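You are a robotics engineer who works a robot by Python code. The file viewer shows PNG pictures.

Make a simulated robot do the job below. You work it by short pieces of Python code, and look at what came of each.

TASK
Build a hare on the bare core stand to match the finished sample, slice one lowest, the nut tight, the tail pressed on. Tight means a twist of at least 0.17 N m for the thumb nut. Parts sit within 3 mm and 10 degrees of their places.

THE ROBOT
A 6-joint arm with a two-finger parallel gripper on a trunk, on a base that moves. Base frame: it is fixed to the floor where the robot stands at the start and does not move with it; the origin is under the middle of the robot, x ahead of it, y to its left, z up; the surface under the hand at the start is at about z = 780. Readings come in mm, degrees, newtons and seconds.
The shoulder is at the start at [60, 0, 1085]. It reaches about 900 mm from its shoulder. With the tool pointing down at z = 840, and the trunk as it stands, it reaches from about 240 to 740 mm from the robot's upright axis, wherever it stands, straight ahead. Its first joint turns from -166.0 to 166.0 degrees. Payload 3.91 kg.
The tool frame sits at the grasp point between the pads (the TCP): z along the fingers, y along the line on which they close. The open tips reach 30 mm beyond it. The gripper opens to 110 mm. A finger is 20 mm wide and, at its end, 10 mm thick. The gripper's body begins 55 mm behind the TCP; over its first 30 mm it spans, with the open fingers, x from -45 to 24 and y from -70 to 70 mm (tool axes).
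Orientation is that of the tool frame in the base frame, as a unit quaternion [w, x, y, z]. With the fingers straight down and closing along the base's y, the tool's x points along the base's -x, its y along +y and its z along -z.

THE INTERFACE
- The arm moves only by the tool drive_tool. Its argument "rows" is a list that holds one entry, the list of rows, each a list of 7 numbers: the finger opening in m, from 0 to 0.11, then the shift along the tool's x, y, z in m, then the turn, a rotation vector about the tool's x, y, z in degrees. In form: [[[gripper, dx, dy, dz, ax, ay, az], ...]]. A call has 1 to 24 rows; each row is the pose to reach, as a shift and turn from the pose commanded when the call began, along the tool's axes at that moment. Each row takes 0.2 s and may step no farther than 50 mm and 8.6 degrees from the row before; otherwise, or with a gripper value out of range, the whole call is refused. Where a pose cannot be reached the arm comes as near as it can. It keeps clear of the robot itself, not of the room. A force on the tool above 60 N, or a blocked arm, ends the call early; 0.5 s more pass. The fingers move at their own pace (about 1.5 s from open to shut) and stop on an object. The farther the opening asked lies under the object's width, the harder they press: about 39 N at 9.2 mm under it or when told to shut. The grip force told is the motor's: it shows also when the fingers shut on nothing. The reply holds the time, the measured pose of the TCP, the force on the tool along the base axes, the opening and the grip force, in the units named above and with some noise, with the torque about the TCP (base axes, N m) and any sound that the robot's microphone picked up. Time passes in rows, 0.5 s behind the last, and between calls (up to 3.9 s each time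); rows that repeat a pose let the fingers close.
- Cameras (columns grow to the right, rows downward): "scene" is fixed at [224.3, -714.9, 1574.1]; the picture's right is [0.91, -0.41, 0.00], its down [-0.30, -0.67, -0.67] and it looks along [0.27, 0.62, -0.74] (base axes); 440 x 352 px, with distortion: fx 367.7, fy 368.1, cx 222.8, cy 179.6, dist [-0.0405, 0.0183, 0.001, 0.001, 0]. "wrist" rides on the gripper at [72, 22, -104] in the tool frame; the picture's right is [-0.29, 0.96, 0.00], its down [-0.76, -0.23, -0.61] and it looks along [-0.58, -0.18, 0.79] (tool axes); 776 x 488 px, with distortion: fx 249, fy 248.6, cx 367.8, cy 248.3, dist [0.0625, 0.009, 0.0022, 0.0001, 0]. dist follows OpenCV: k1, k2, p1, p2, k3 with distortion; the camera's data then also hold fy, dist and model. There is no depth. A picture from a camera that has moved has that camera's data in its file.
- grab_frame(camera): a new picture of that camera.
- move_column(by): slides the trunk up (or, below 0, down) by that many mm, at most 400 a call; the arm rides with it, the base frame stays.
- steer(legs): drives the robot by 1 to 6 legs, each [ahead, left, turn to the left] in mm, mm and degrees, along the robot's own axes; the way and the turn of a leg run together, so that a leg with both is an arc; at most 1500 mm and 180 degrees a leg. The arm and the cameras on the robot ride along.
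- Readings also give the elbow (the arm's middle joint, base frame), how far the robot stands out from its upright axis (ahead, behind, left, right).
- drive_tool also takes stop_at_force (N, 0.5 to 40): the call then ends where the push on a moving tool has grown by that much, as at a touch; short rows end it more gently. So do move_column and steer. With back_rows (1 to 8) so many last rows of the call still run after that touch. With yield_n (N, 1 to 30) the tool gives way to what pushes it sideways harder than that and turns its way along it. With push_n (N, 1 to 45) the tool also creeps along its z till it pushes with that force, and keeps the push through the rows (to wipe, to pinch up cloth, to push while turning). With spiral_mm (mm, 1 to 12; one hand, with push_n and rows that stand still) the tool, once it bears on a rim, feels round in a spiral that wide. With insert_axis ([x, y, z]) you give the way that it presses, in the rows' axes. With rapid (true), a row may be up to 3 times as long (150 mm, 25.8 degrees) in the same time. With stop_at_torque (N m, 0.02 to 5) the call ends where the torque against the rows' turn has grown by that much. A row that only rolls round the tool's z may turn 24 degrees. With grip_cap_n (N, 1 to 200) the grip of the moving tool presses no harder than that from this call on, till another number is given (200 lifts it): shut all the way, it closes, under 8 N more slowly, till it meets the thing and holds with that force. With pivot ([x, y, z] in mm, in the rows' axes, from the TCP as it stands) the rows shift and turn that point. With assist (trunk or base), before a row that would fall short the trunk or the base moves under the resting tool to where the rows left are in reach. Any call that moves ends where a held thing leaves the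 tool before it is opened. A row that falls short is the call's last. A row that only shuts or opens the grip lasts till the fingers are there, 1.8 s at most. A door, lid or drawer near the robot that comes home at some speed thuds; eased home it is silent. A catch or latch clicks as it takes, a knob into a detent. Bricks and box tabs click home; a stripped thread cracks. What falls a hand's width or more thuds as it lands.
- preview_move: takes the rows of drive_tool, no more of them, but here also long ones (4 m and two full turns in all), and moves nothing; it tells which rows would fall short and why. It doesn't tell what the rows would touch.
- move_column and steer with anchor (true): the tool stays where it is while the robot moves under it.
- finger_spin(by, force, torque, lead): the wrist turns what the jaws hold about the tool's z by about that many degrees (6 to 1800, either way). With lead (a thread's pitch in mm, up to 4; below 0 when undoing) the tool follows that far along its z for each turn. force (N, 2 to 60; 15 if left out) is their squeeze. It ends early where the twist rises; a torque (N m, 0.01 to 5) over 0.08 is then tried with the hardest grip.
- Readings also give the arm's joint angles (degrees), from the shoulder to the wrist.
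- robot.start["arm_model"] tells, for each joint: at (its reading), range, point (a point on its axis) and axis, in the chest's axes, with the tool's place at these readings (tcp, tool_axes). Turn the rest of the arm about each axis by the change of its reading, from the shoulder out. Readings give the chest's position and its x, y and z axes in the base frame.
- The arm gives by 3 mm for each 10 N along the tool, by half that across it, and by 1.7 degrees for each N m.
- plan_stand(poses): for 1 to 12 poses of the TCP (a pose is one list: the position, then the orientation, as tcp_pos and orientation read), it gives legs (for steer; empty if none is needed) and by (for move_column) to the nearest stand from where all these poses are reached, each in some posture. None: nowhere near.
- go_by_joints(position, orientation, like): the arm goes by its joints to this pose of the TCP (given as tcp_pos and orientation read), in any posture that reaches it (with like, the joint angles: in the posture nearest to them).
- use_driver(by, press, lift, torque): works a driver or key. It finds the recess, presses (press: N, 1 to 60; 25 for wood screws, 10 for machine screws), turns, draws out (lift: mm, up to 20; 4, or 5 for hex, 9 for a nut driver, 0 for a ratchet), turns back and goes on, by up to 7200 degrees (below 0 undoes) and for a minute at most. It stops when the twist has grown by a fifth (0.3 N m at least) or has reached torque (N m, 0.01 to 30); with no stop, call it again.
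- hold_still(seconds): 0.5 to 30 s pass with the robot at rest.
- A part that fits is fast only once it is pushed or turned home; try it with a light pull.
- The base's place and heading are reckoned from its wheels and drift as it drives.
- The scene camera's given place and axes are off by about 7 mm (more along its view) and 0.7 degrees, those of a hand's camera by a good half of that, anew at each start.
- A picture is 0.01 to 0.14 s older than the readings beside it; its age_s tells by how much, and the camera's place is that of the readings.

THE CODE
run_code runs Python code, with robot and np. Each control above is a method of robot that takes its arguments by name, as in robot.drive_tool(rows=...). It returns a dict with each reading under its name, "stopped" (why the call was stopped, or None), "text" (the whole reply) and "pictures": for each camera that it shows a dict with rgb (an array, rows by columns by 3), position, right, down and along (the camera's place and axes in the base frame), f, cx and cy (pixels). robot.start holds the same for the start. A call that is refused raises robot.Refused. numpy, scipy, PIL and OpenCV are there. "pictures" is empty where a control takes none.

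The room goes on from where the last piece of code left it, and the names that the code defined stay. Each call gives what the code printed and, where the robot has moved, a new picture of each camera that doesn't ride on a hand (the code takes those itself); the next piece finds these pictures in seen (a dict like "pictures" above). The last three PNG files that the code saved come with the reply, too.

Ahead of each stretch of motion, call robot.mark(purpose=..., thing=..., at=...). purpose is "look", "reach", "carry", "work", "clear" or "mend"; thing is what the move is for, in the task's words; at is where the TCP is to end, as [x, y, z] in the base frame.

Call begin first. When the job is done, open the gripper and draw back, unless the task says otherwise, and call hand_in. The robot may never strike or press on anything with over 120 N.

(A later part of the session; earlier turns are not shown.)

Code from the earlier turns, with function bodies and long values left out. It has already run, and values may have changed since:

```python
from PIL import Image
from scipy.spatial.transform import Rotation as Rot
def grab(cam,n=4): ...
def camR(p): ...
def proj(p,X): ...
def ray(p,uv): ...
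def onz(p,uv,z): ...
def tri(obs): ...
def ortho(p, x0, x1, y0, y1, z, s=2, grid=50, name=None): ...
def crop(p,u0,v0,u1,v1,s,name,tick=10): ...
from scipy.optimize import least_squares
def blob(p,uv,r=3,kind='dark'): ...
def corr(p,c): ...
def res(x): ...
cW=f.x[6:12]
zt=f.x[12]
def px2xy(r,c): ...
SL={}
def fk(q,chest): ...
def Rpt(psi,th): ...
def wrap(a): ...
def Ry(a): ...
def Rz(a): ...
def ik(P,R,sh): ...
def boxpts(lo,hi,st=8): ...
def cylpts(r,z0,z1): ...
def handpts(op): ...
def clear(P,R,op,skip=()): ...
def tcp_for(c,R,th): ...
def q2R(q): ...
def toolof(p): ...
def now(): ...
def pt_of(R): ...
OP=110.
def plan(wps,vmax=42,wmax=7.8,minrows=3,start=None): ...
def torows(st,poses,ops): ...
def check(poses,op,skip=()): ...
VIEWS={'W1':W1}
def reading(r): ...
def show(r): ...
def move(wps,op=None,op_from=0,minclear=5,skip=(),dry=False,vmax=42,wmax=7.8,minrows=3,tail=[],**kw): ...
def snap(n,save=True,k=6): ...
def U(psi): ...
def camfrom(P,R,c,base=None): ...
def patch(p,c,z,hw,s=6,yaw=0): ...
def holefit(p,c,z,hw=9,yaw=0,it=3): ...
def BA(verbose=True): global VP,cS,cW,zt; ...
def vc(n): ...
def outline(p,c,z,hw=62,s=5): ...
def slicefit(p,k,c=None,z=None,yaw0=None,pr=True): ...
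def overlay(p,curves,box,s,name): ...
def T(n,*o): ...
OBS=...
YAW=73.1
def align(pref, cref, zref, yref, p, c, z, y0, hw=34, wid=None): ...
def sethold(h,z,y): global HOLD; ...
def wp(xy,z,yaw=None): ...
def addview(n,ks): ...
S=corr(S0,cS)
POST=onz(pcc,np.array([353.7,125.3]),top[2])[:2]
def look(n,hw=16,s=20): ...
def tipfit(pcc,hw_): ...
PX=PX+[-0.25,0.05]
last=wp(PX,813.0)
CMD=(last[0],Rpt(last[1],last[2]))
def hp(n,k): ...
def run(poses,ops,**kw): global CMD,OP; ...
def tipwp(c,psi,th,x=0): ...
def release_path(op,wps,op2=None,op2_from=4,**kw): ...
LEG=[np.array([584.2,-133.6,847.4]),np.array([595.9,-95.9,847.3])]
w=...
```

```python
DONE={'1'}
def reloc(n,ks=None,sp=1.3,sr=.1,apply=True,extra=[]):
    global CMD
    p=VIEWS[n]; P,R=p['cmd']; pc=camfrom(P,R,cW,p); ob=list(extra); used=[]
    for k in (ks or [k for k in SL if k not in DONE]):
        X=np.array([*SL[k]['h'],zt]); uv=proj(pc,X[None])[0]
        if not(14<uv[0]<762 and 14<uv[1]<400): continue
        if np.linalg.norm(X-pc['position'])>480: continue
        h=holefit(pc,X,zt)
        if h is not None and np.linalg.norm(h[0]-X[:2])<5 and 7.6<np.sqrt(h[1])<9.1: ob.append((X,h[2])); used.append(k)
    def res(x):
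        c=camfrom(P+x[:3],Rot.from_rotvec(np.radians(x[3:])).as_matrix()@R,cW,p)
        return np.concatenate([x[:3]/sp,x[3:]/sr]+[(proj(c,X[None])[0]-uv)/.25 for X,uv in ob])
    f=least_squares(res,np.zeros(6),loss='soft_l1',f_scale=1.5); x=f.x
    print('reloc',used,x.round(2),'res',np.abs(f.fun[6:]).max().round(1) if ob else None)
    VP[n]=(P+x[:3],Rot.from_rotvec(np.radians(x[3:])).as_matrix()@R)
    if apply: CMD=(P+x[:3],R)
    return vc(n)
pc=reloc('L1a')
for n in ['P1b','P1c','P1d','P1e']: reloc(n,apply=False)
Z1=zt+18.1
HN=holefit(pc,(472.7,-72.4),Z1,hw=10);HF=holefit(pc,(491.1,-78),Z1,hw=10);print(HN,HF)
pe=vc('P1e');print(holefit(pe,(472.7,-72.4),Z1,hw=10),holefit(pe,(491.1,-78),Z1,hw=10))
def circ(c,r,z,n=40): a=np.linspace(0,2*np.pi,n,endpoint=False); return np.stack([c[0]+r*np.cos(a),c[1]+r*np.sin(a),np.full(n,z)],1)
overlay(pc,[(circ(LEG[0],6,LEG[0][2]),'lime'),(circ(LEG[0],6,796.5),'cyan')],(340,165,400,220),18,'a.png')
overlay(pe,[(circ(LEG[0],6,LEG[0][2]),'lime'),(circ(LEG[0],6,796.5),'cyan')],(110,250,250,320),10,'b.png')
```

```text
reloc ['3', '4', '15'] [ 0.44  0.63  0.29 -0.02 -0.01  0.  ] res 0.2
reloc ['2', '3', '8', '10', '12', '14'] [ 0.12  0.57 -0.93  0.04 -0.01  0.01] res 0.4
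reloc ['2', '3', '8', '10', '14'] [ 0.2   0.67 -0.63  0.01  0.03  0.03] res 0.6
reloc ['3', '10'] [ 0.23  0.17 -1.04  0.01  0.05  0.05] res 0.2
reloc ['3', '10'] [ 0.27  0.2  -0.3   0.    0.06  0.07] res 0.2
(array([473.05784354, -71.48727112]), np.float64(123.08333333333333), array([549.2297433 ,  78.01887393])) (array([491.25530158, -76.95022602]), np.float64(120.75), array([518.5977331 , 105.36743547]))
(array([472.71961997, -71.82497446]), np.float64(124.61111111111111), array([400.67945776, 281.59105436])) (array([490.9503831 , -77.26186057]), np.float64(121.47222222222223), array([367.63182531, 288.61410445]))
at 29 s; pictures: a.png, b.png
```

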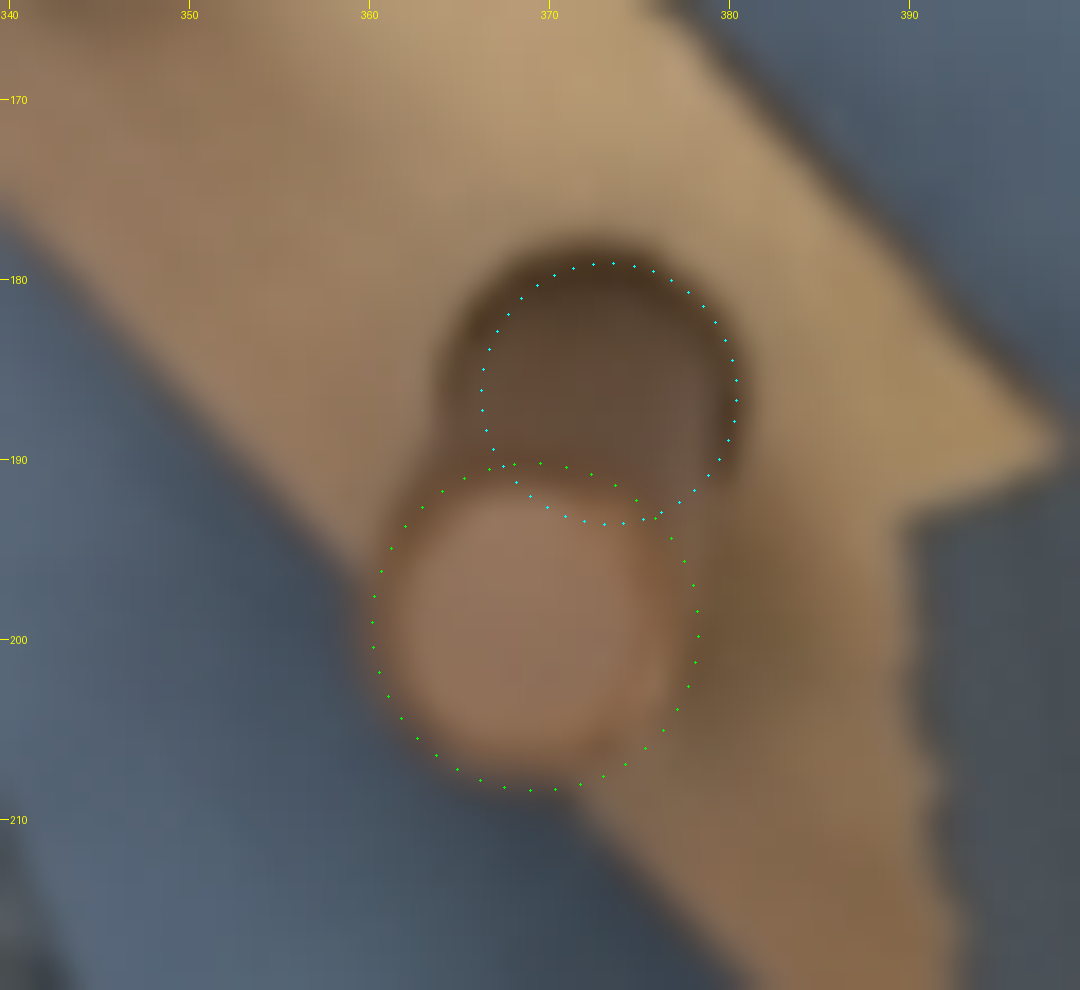

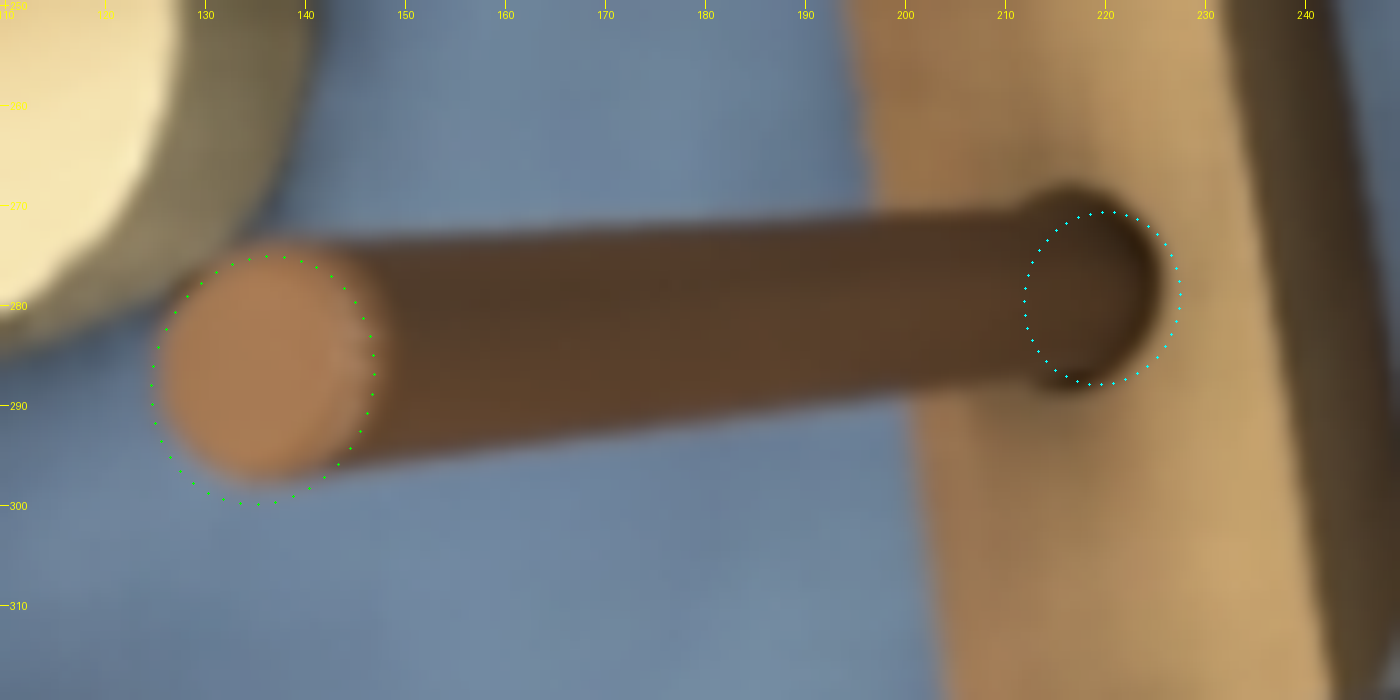

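```python
lt=T('legtop',(pc,(368.3,199.2)),(pe,(135.3,286.0)),(vc('W2'),(301,108.5)))
lf=T('legfoot',(pc,(372.3,186.3)),(pe,(216,278.7)))
LEG[0]=lt
g=tipwp([lt[0],lt[1],lt[2]-18],225,15,3)
r=move([g],vmax=20,skip=('leg2',),tail=[5],minclear=3)
p=snap('L1b')
```

```text
legtop [ 584.3 -134.1  847.1] [[0.2, -0.0], [0.6, 0.6], [-0.5, -0.3]]
legfoot [ 584.1 -134.4  799.4] [[0.1, 0.1], [0.0, -0.2]]
rows 5 clear (11, 'leg1') qmin [ 13.  51.  80. -16.  54. -49.] qmax [ 13.  55.  81. -15.  58. -47.] dq 2.0
t 30.5 stop None | cmd [ 591.9 -126.6  857.3] [225.  15.] | cam-cmd [0.2 1.4 2.7] tcp-cmd [-0.6  1.1 -0.1] rot [-0.05  0.11  0.06] | F [-0.6, 0.0, 0.0] M [0.0, 0.0, -0.01] op 10.7 23.8 chest z 1084.4
at 31 s; pictures: scene, w.png
```

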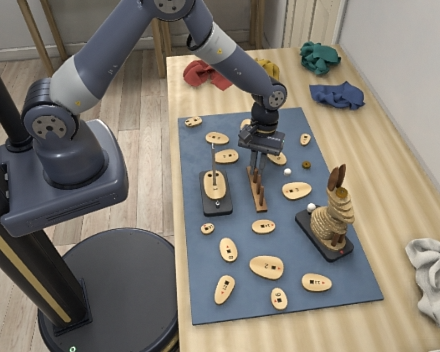

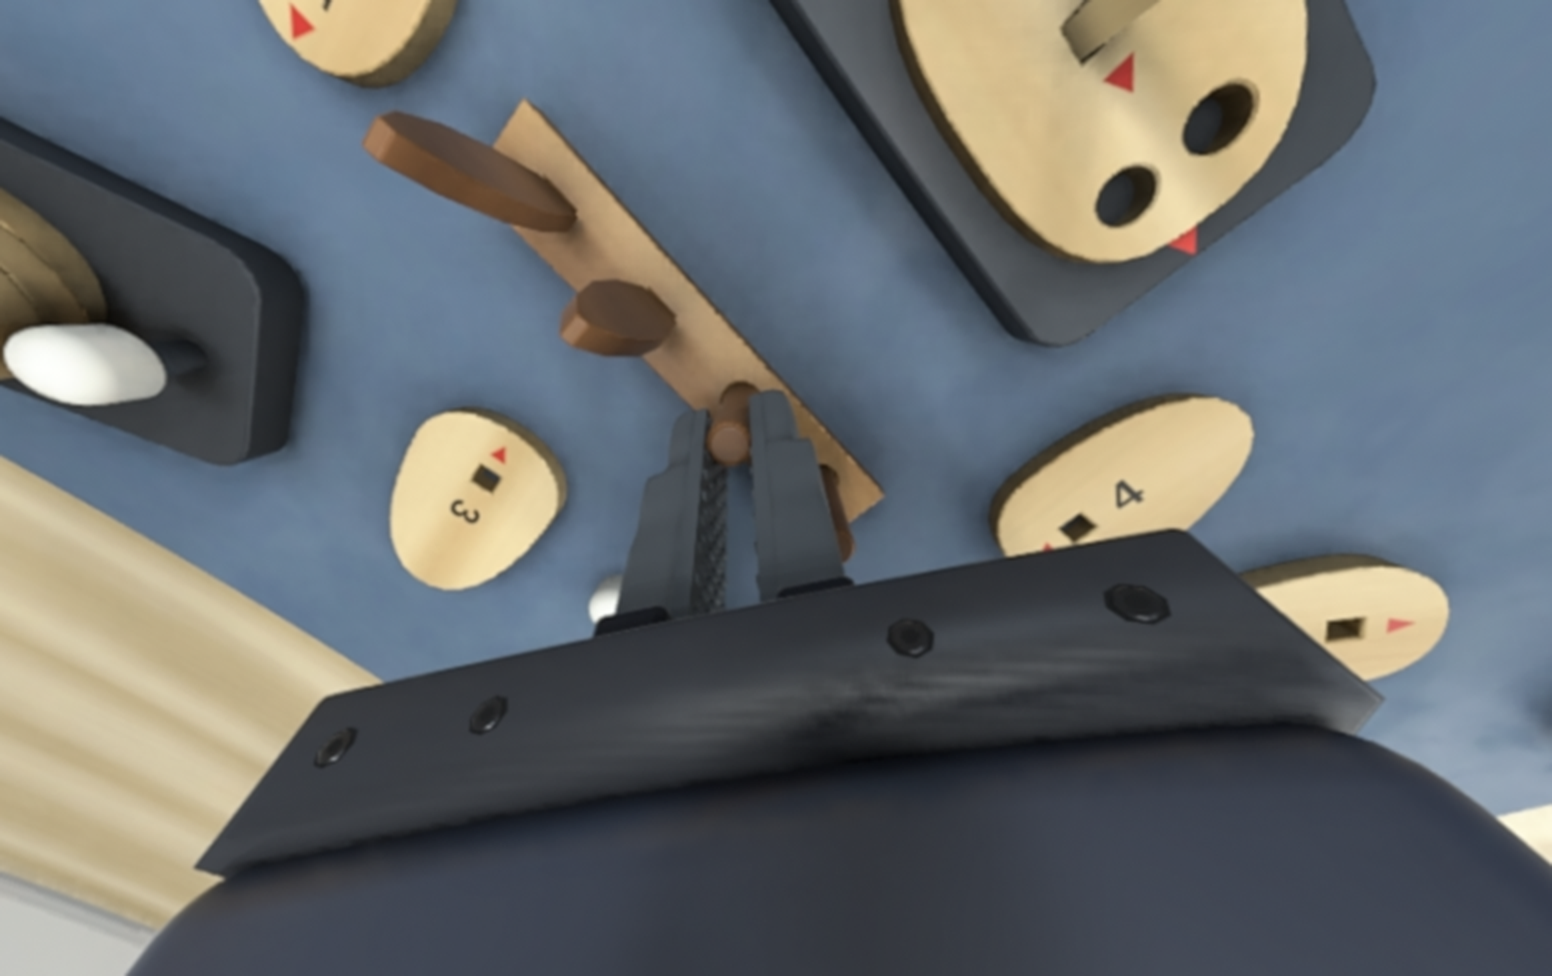

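```python
pc=reloc('L1b',sp=.5)
HN=(HN[0]+holefit(pc,HN[0],Z1,hw=10)[0])/2;HF=(HF[0]+holefit(pc,HF[0],Z1,hw=10)[0])/2;print(HN,HF)
lt2=onz(pc,np.array([364.2,220.6]),lt[2]);print(lt2)
legT=CMD[1].T@(lt-CMD[0])
def legwp(xy,z,psi): return (np.array([xy[0],xy[1],z])-Rpt(psi,15)@legT,psi,15)
OBS.pop('leg2')
robot.mark(purpose='carry',thing='first leg',at=legwp(HN,865,225)[0].round().tolist())
r=move([legwp(lt,lt[2]+20,225),legwp(lt[:2]+[-12,7],lt[2]+38,225),legwp(HN+[15,-4],886,225),legwp(HN,879,225)],vmax=28)
p=snap('L1c',False);pcc=camfrom(*CMD,cW,p)
hn=holefit(pcc,HF,Z1,hw=10);print(hn)
I=overlay(pcc,[(circ(HN,6,879),'lime'),(circ(HN,6,819),'cyan'),(circ(HN,6.25,Z1),'red'),(circ(HF,6.25,Z1),'red')],(330,165,410,245),12,None)
J=Image.new('RGB',(960+776,960));J.paste(I,(0,0));J.paste(Image.fromarray(p['rgb']),(960,0));J.save('a.png')
```

```text
reloc ['3', '5'] [-1.02 -0.65  0.38  0.01  0.03  0.01] res 0.4
[473.08686663 -71.51075504] [491.28571461 -76.99350709]
[ 583.91681122 -134.38952821  847.07599882]
rows 9 clear (14, 'leg1') qmin [  7.  40.  81. -17.  45. -48.] qmax [ 13.  54. 106. -15.  56. -39.] dq 5.0
t 32.7 stop None | cmd [479.6 -64.6 889.6] [225.  15.] | cam-cmd [1.  2.  1.4] tcp-cmd [ 0.8  1.8 -1.6] rot [-0.08  0.03  0.07] | F [-0.2, 0.2, -0.9] M [-0.02, 0.01, 0.01] op 10.7 24.0 chest z 1084.4
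None
at 33 s; pictures: scene, a.png
```

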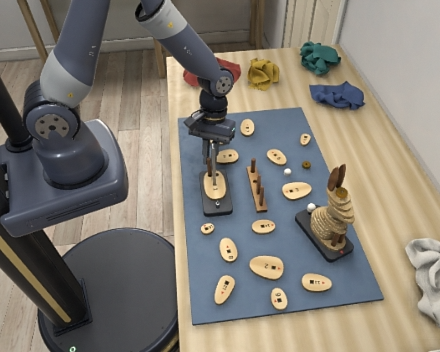

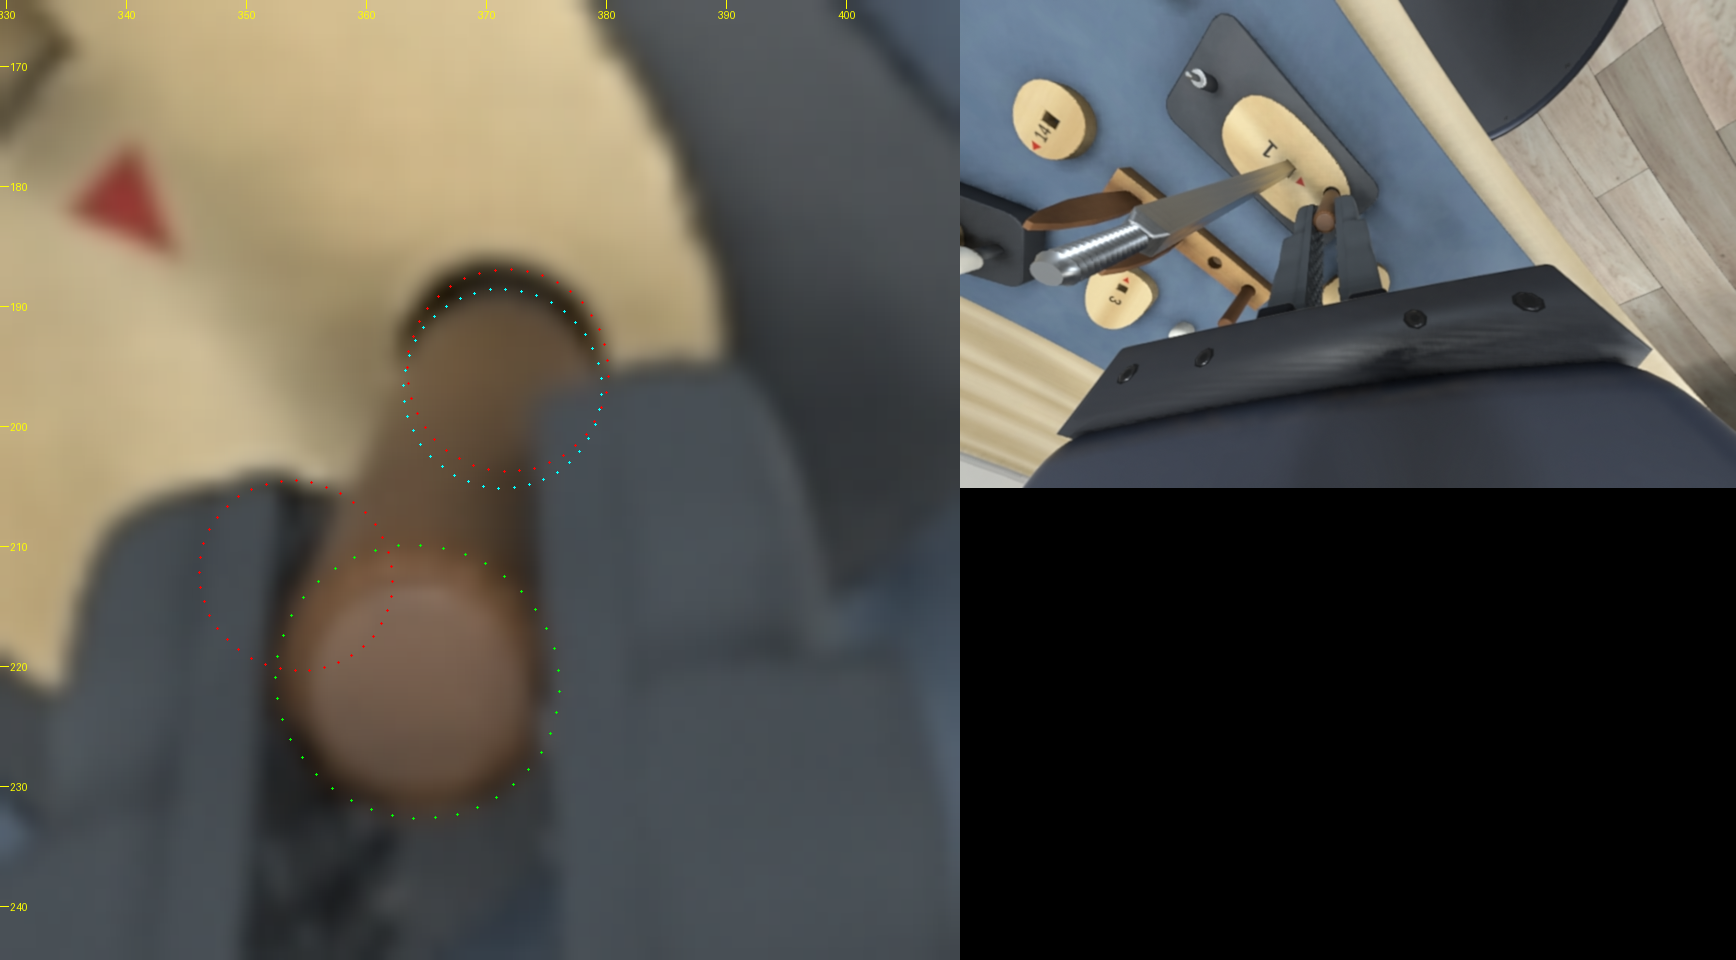

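```python
d=onz(pcc,np.array([371.2,195.0]),Z1)-onz(pcc,np.array([371.8,195.5]),Z1);print(d)
xy=HN+d[:2]
r=move([legwp(xy,875,225),legwp(xy,860,225)],vmax=3,stop_at_force=4)
print('leg top',CMD[0]+CMD[1]@legT)
p=snap('L1d')
```

```text
[-0.10351035 -0.56982154  0.        ]
rows 9 clear (14, 'post') qmin [  7.  40. 106. -18.  42. -39.] qmax [  7.  43. 106. -17.  44. -38.] dq 0.0
t 34.3 stop stopped in row 6: the force on the tool changed by as much as was asked; the commanded pose now lies on the row's line, as far along as the tool got | cmd [479.5 -65.2 881.2] [225.  15.] | cam-cmd [0.9 1.9 0.7] tcp-cmd [-0.2  2.  -0.4] rot [-0.11  0.09  0.05] | F [-0.1, -0.5, 0.2] M [-0.04, 0.0, -0.01] op 10.7 24.0 chest z 1084.4
   > stopped in row 6: the force on the tool changed by as much as was asked; the commanded pose now lies on the row's line, as far along as the tool got
leg top [472.98335628 -72.08057657 870.62153182]
at 34 s; pictures: scene, w.png
```

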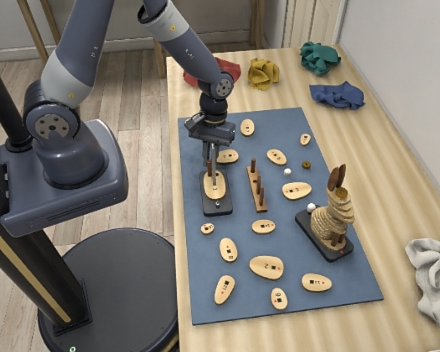

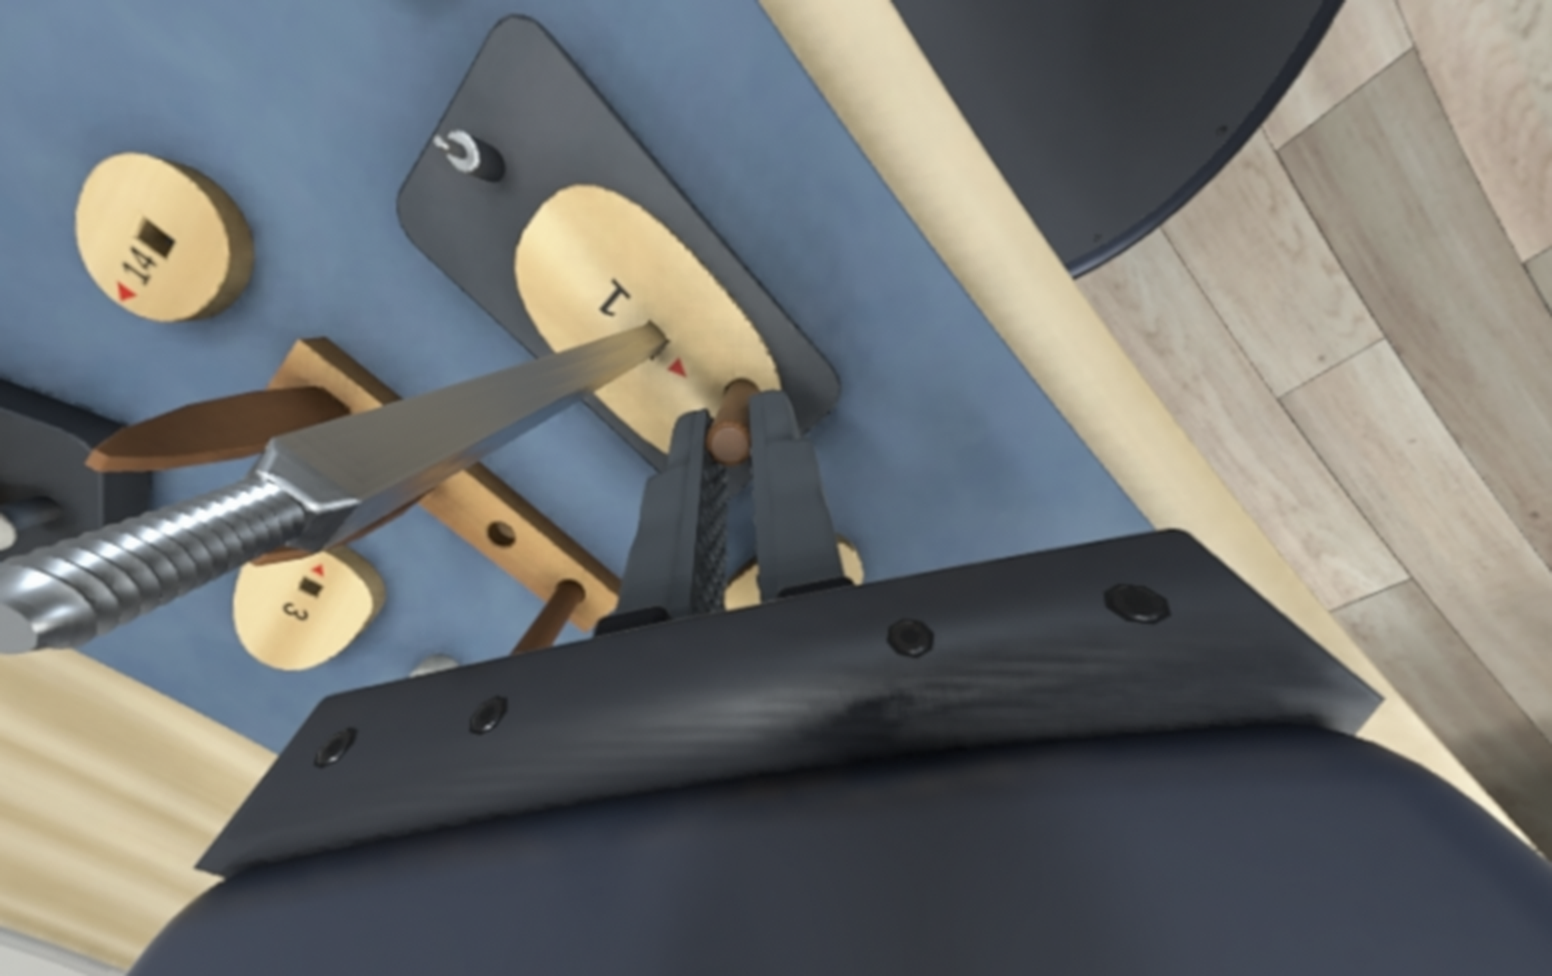

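```python
pcc=camfrom(*CMD,cW,p); zt_=(CMD[0]+CMD[1]@legT)[2]
reloc('L1d',apply=False);reloc('L1c',apply=False)
I=crop(p,350,178,395,220,18,None);I2=crop(VIEWS['L1c'],350,178,395,220,18,None)
J=Image.new('RGB',(1640,760));J.paste(I,(0,0));J.paste(I2,(830,0));J.save('a.png')
s=grab('scene',12);crop(s,195,150,235,200,20,'b.png')
print(proj(S,np.array([[*xy,z] for z in (804,813.6,830,852)])))
pp=vc('L1d')
print(proj(pp,np.array([[*POST+[1,0.3],z] for z in (813.6,940,944,948,967.5)])))
```

```text
reloc ['3', '14'] [ 0.16  0.72 -0.47 -0.01  0.04  0.05] res 0.4
reloc ['3', '14'] [ 0.25  0.7  -0.7   0.01  0.02  0.03] res 0.2
[[209.54395341 177.25535606]
 [209.41249156 174.96224695]
 [209.18379576 170.9702267 ]
 [208.8685864  165.46212649]]
[[325.26244358 169.76694203]
 [193.82068083 229.24109626]
 [179.46185591 235.50856808]
 [162.66530264 242.78431758]
 [  6.06296711 308.01427613]]
at 34 s; pictures: a.png, b.png
```

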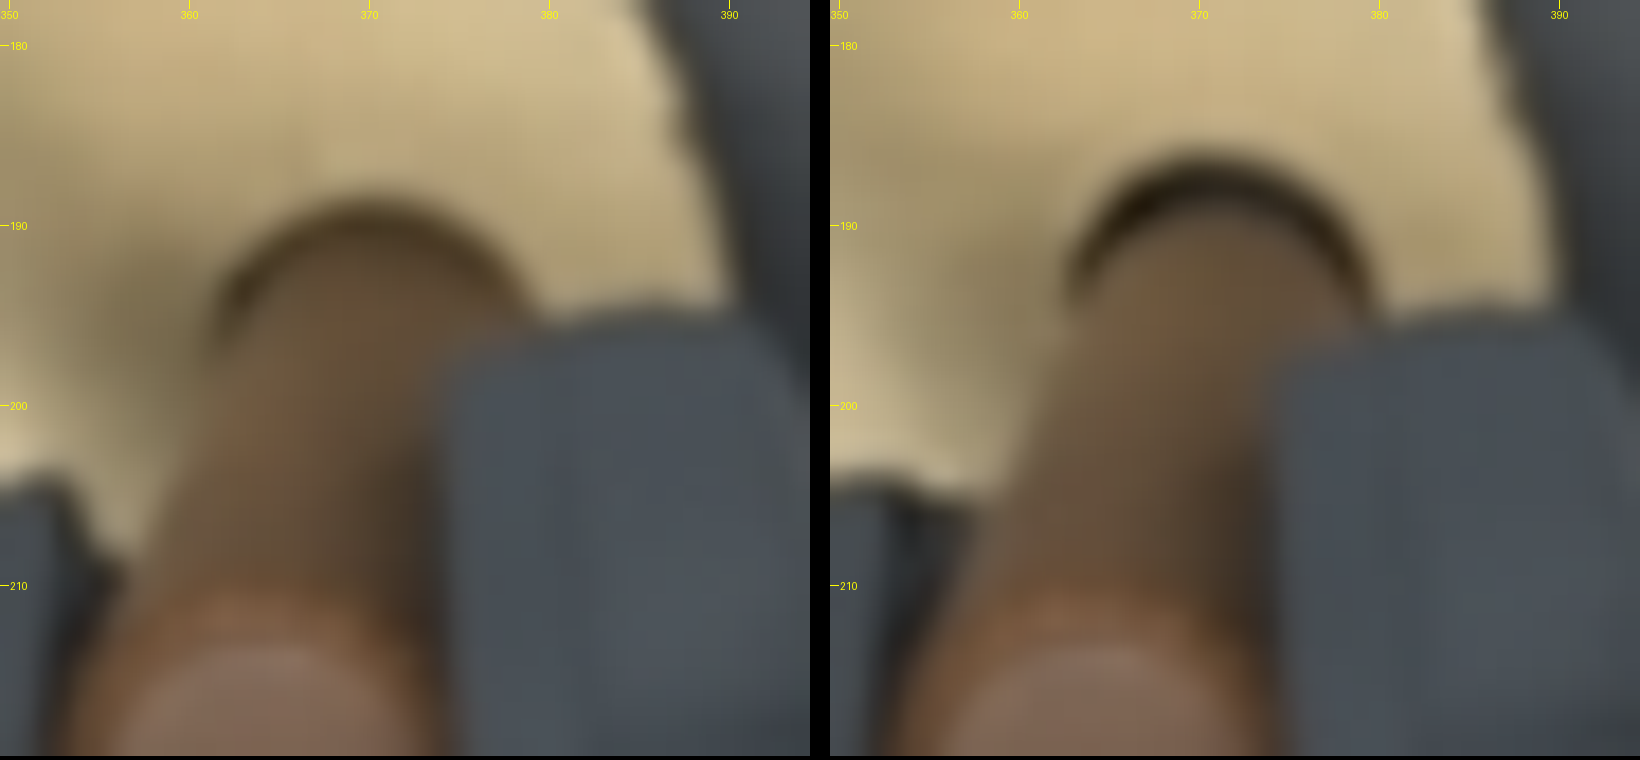

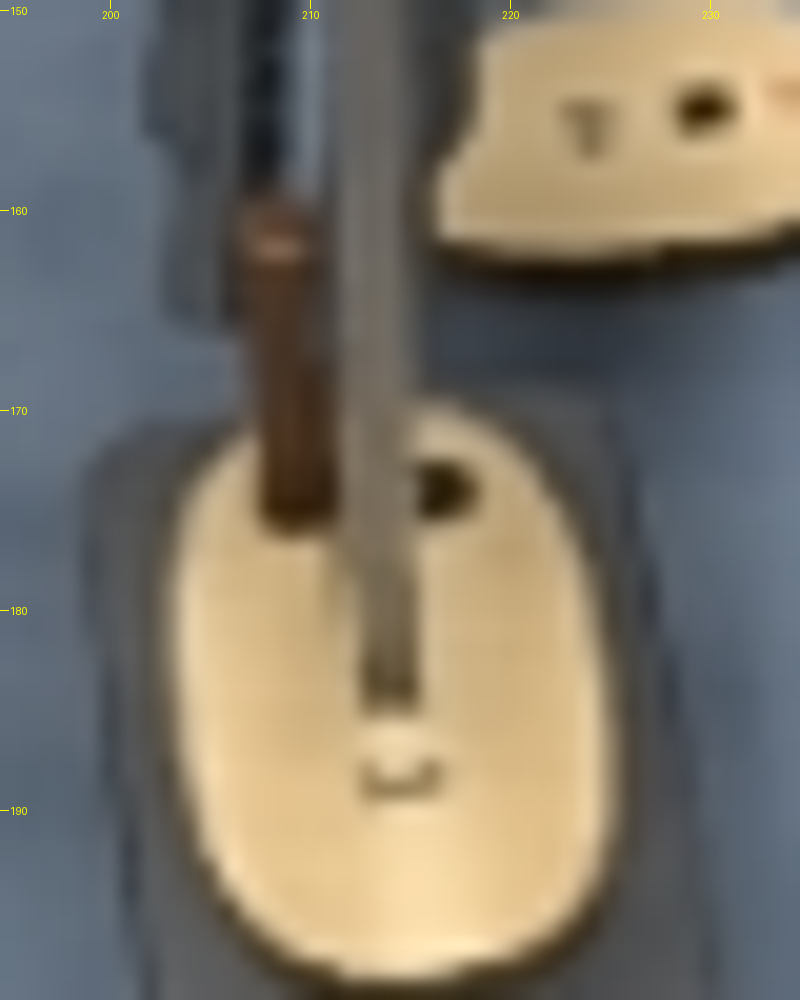

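```python
xy=xy+0.3*U(215)[:2]
robot.mark(purpose='work',thing='first leg',at=legwp(xy,863,225)[0].round().tolist())
a=legwp(xy,869.3,225);b=legwp(xy,867.3,225);R=Rpt(225,15)
r=run([(a[0],R),(b[0],R),(b[0],R),(b[0],R)],[5]*4)
p=snap('L1e',False);crop(p,340,170,405,240,12,'a.png');
```

```text
t 35.2 stop None | cmd [479.3 -65.4 877.9] [225.  15.] | cam-cmd [1.8 2.  2.2] tcp-cmd [-1.   0.5 -0.3] rot [-0.09  0.11  0.1 ] | F [-0.6, 0.7, 0.0] M [0.01, -0.01, -0.03] op 10.7 24.0 chest z 1084.4
   > mean force: [0.24, -0.02, -0.08]
at 35 s; pictures: scene, a.png
```

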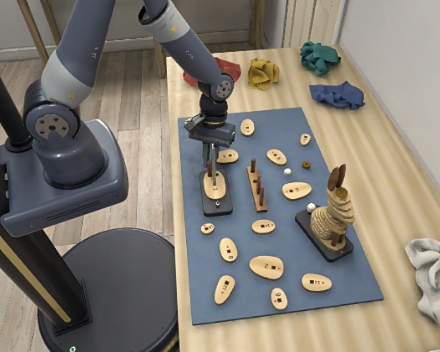

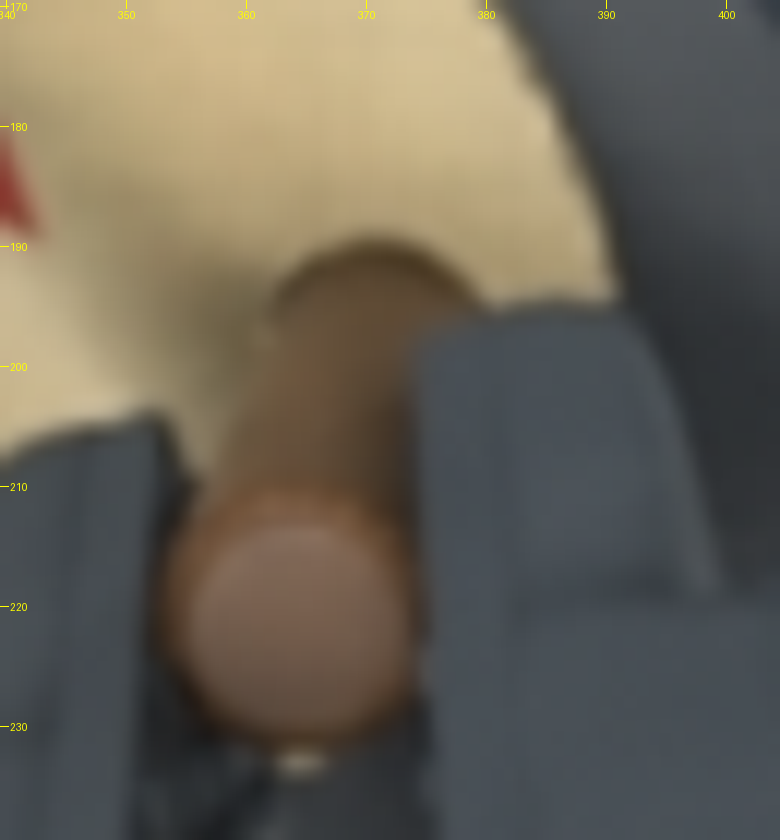

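```python
r=move([legwp(xy,859,225)],vmax=2.5,stop_at_force=5)
print('leg top',CMD[0]+CMD[1]@legT)
p=snap('L1f',False);reloc('L1f',apply=False);crop(p,340,170,405,240,12,'a.png');
```

```text
rows 6 clear (13, 'post') qmin [  7.  42. 106. -18.  42. -38.] qmax [  7.  43. 106. -18.  43. -38.] dq 0.0
t 36.8 stop stopped in row 5: the force on the tool changed by as much as was asked; the commanded pose now lies on the row's line, as far along as the tool got | cmd [479.3 -65.4 873.2] [225.  15.] | cam-cmd [0.1 1.7 0.9] tcp-cmd [ 0.3  1.6 -0.4] rot [-0.05  0.01  0.03] | F [0.8, 0.0, 1.7] M [0.02, -0.02, -0.02] op 10.7 24.4 chest z 1084.4
   > stopped in row 5: the force on the tool changed by as much as was asked; the commanded pose now lies on the row's line, as far along as the tool got
leg top [472.73761067 -72.2526495  862.62153182]
reloc ['3', '14'] [ 0.07  0.4  -0.55 -0.    0.03  0.03] res 0.2
at 37 s; pictures: scene, a.png
```

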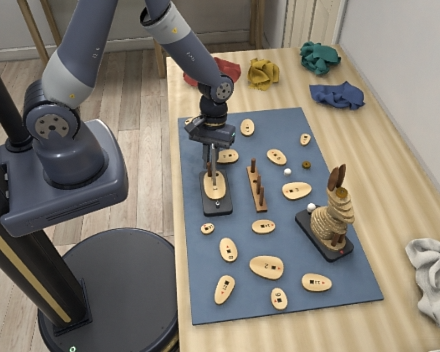

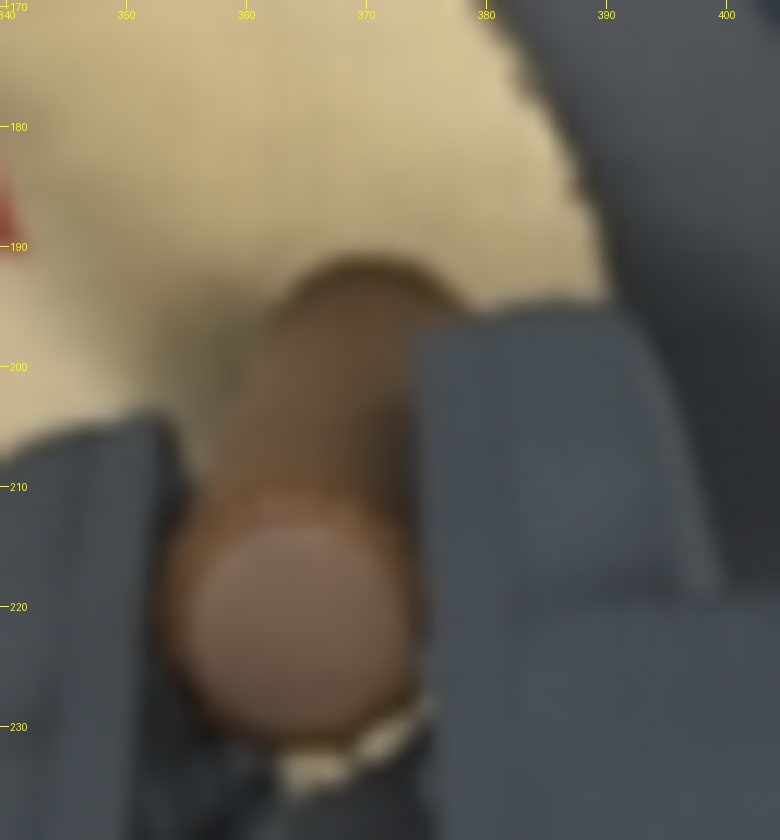

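```python
robot.mark(purpose='clear',thing='first leg',at=(CMD[0]+[8,5,32]).round().tolist())
r=run([CMD],[27])
robot.mark(purpose='reach',thing='second leg',at=tipwp(LEG[1]-[0,0,18],180,15,3)[0].round().tolist())
r=move([(CMD[0]+[1,1,22],225,15),(CMD[0]+[25,6,36],220,15),tipwp(LEG[1]+[0,0,22],180,15,3)],vmax=35)
OBS['legN']=(473,-71.8,6,863)
p=snap('L2a',False);pc=reloc('L2a',sp=.7)
I=overlay(pc,[(circ(LEG[1],6,LEG[1][2]),'lime'),(circ(LEG[1],6.8,799.4),'cyan')],(340,165,400,220),14,None)
J=Image.new('RGB',(840+776,770));J.paste(I,(0,0));J.paste(Image.fromarray(p['rgb']),(840,0));J.save('a.png')
```

```text
t 37.3 stop None | cmd [479.3 -65.4 873.2] [225.  15.] | cam-cmd [ 0.5  2.1 -0.5] tcp-cmd [ 0.6  1.3 -1.9] rot [-0.12  0.04  0.02] | F [0.8, 0.3, -0.1] M [-0.01, -0.01, -0.01] op 26.5 0.2 chest z 1084.4
   > mean force: [-0.01, 0.15, 0.91]
rows 10 clear (13, 'post') qmin [  7.  39.  73. -17.  43. -39.] qmax [ 13.  54. 106.  -4.  67. -11.] dq 6.0
t 39.8 stop None | cmd [606.6 -95.9 897.5] [180.  15.] | cam-cmd [0.3 2.7 1.4] tcp-cmd [-1.5  0.1  0.1] rot [-0.16 -0.07  0.22] | F [0.7, -0.9, -0.2] M [0.02, -0.01, 0.03] op 26.5 0.2 chest z 1084.4
reloc ['3', '4', '14', '7', '5'] [-0.08 -0.42 -0.76 -0.04 -0.01  0.11] res 0.9
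at 40 s; pictures: scene, a.png
```

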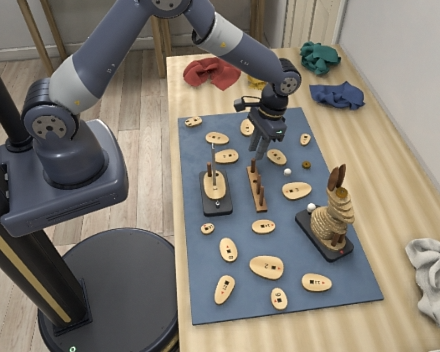

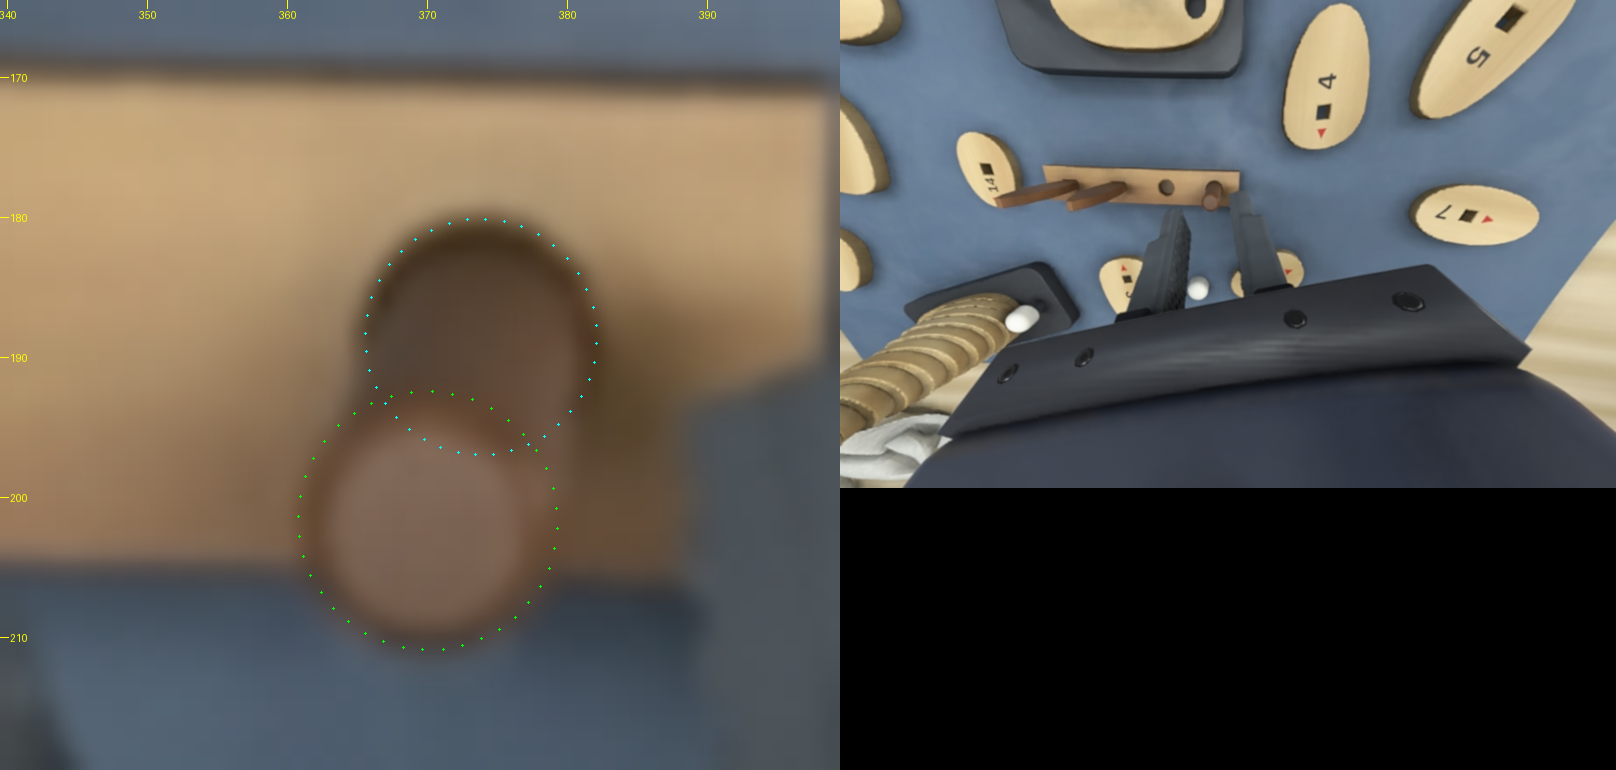

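```python
lt=onz(pc,np.array([369.8,202.0]),847.1);print(lt)
r=move([tipwp([lt[0],lt[1],lt[2]-18],180,15,3)],vmax=20,skip=('leg1',),tail=[5],minclear=3)
assert 9<r['opening']<12.5
legT=CMD[1].T@(lt-CMD[0]);OBS.pop('leg1')
robot.mark(purpose='carry',thing='second leg',at=legwp(HF,862.5,180)[0].round().tolist())
xy=HF+[-0.3,-0.5]
r=move([legwp(lt,lt[2]+20,180),legwp(lt[:2]+[-12,2],lt[2]+36,180),legwp(xy+[15,-2],883,180),legwp(xy,875,180)],vmax=28,minclear=2)
p=snap('L2c',False);pcc=camfrom(*CMD,cW,p);reloc('L2c',apply=False)
I=overlay(pcc,[(circ(xy,6,875),'lime'),(circ(xy,6,818),'cyan'),(circ(xy,6.25,Z1),'red')],(340,170,400,240),14,None)
J=Image.new('RGB',(840+776,980));J.paste(I,(0,0));J.paste(Image.fromarray(p['rgb']),(840,0));J.save('a.png')
```

```text
[596.00890496 -96.10279849 847.1       ]
rows 5 clear (41, 'ear1') qmin [ 13.  55.  73.  -4.  63. -11.] qmax [ 13.  59.  73.  -4.  67. -11.] dq 1.0
t 42.2 stop None | cmd [606.7 -96.1 857.3] [180.  15.] | cam-cmd [0.1 3.5 1.2] tcp-cmd [0.  0.5 0.1] rot [-0.18  0.19  0.14] | F [0.2, 0.0, 0.1] M [-0.04, 0.03, 0.03] op 10.6 21.1 chest z 1084.4
rows 8 clear (5, 'legN') qmin [ 13.  45.  73.  -4.  53. -11.] qmax [ 13.  58.  97.  -4.  66. -10.] dq 6.0
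t 44.2 stop None | cmd [501.6 -77.5 885.2] [180.  15.] | cam-cmd [0.9 2.6 1.6] tcp-cmd [-1.1  1.4 -0.9] rot [-0.19  0.18  0.11] | F [0.0, 0.4, -0.6] M [0.02, -0.01, 0.02] op 10.6 20.8 chest z 1084.4
reloc ['2', '4', '8', '10', '5'] [ 0.3   1.18 -0.5  -0.03  0.02  0.08] res 0.7
at 44 s; pictures: scene, a.png
```

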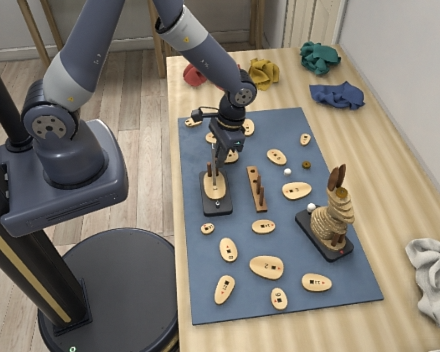

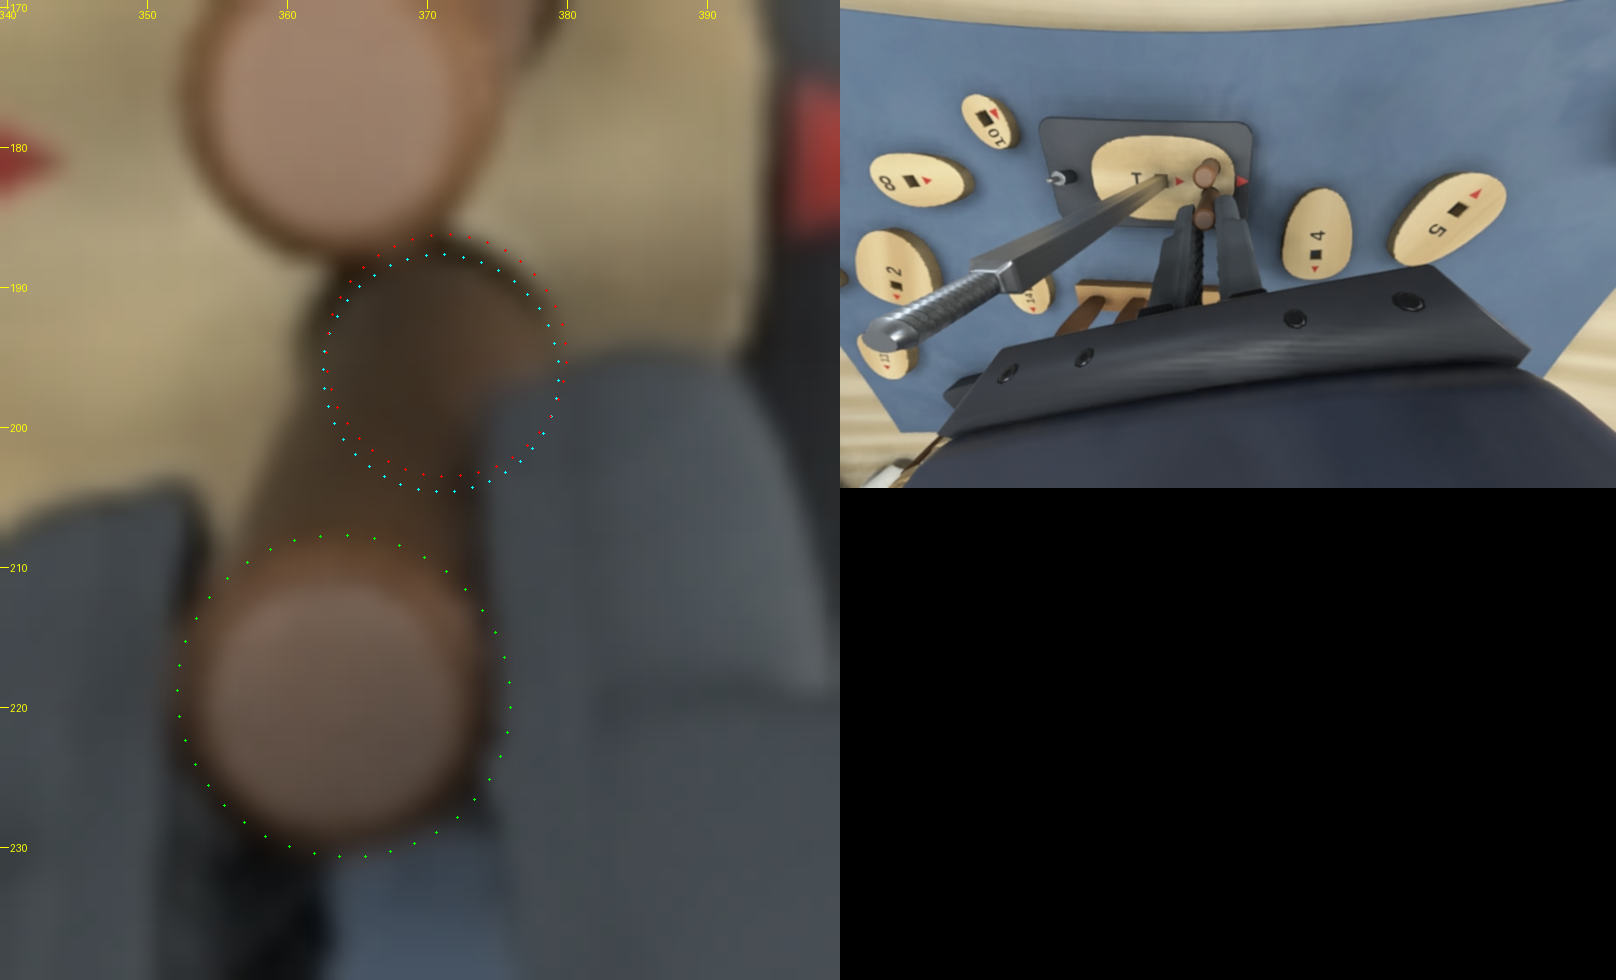

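```python
p=snap('L2c',False,16)
q=dict(pcc);q['rgb']=np.clip(255*(p['rgb']/130.)**0.9,0,255).astype(np.uint8)
overlay(q,[(circ(xy,6,818),'cyan'),(circ(xy,6.25,Z1),'red')],(352,178,388,210),28,'a.png');
```

```text
at 44 s; pictures: a.png
```

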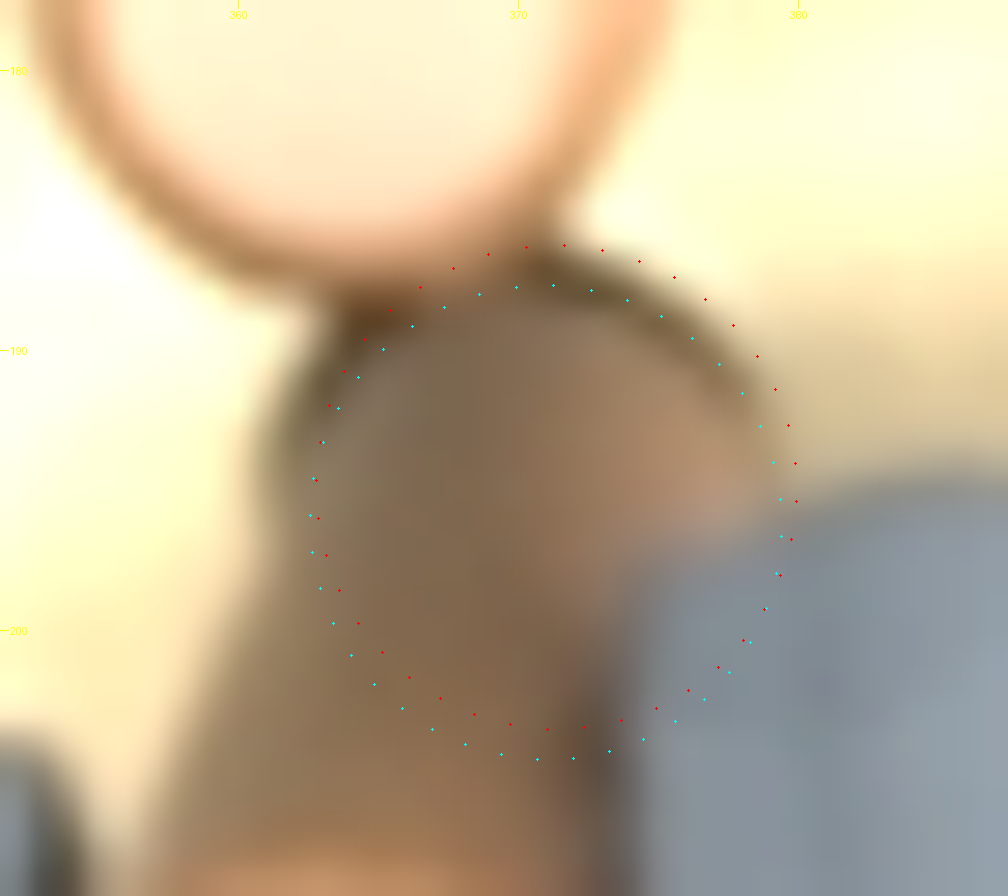

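```python
d=onz(pcc,np.array([370.1,194.6]),Z1)-onz(pcc,np.array([371.3,194.9]),Z1);print(d)
xy=xy+d[:2]
r=move([legwp(xy,873.5,180),legwp(xy,861.6,180)],vmax=2.5,stop_at_force=7,minclear=2)
print('leg top',CMD[0]+CMD[1]@legT)
p=snap('L2d',False);reloc('L2d',apply=False);crop(p,335,160,405,240,11,'a.png');
```

```text
[-0.44204273 -0.78268332  0.        ]
rows 9 clear (5, 'legN') qmin [ 13.  45.  97.  -4.  51. -10.] qmax [ 14.  47.  97.  -4.  53. -10.] dq 0.0
t 46.4 stop None | cmd [501.2 -78.3 871.8] [180.  15.] | cam-cmd [0.7 3.1 2.3] tcp-cmd [1.6 1.4 0.3] rot [-0.18  0.2   0.13] | F [-0.2, -0.3, 0.6] M [0.01, 0.01, 0.01] op 10.6 20.9 chest z 1084.4
leg top [490.54367188 -78.27619041 861.6       ]
reloc ['2', '4', '8', '10', '5'] [ 0.11  1.25 -0.   -0.03  0.02  0.09] res 0.5
at 46 s; pictures: scene, a.png
```

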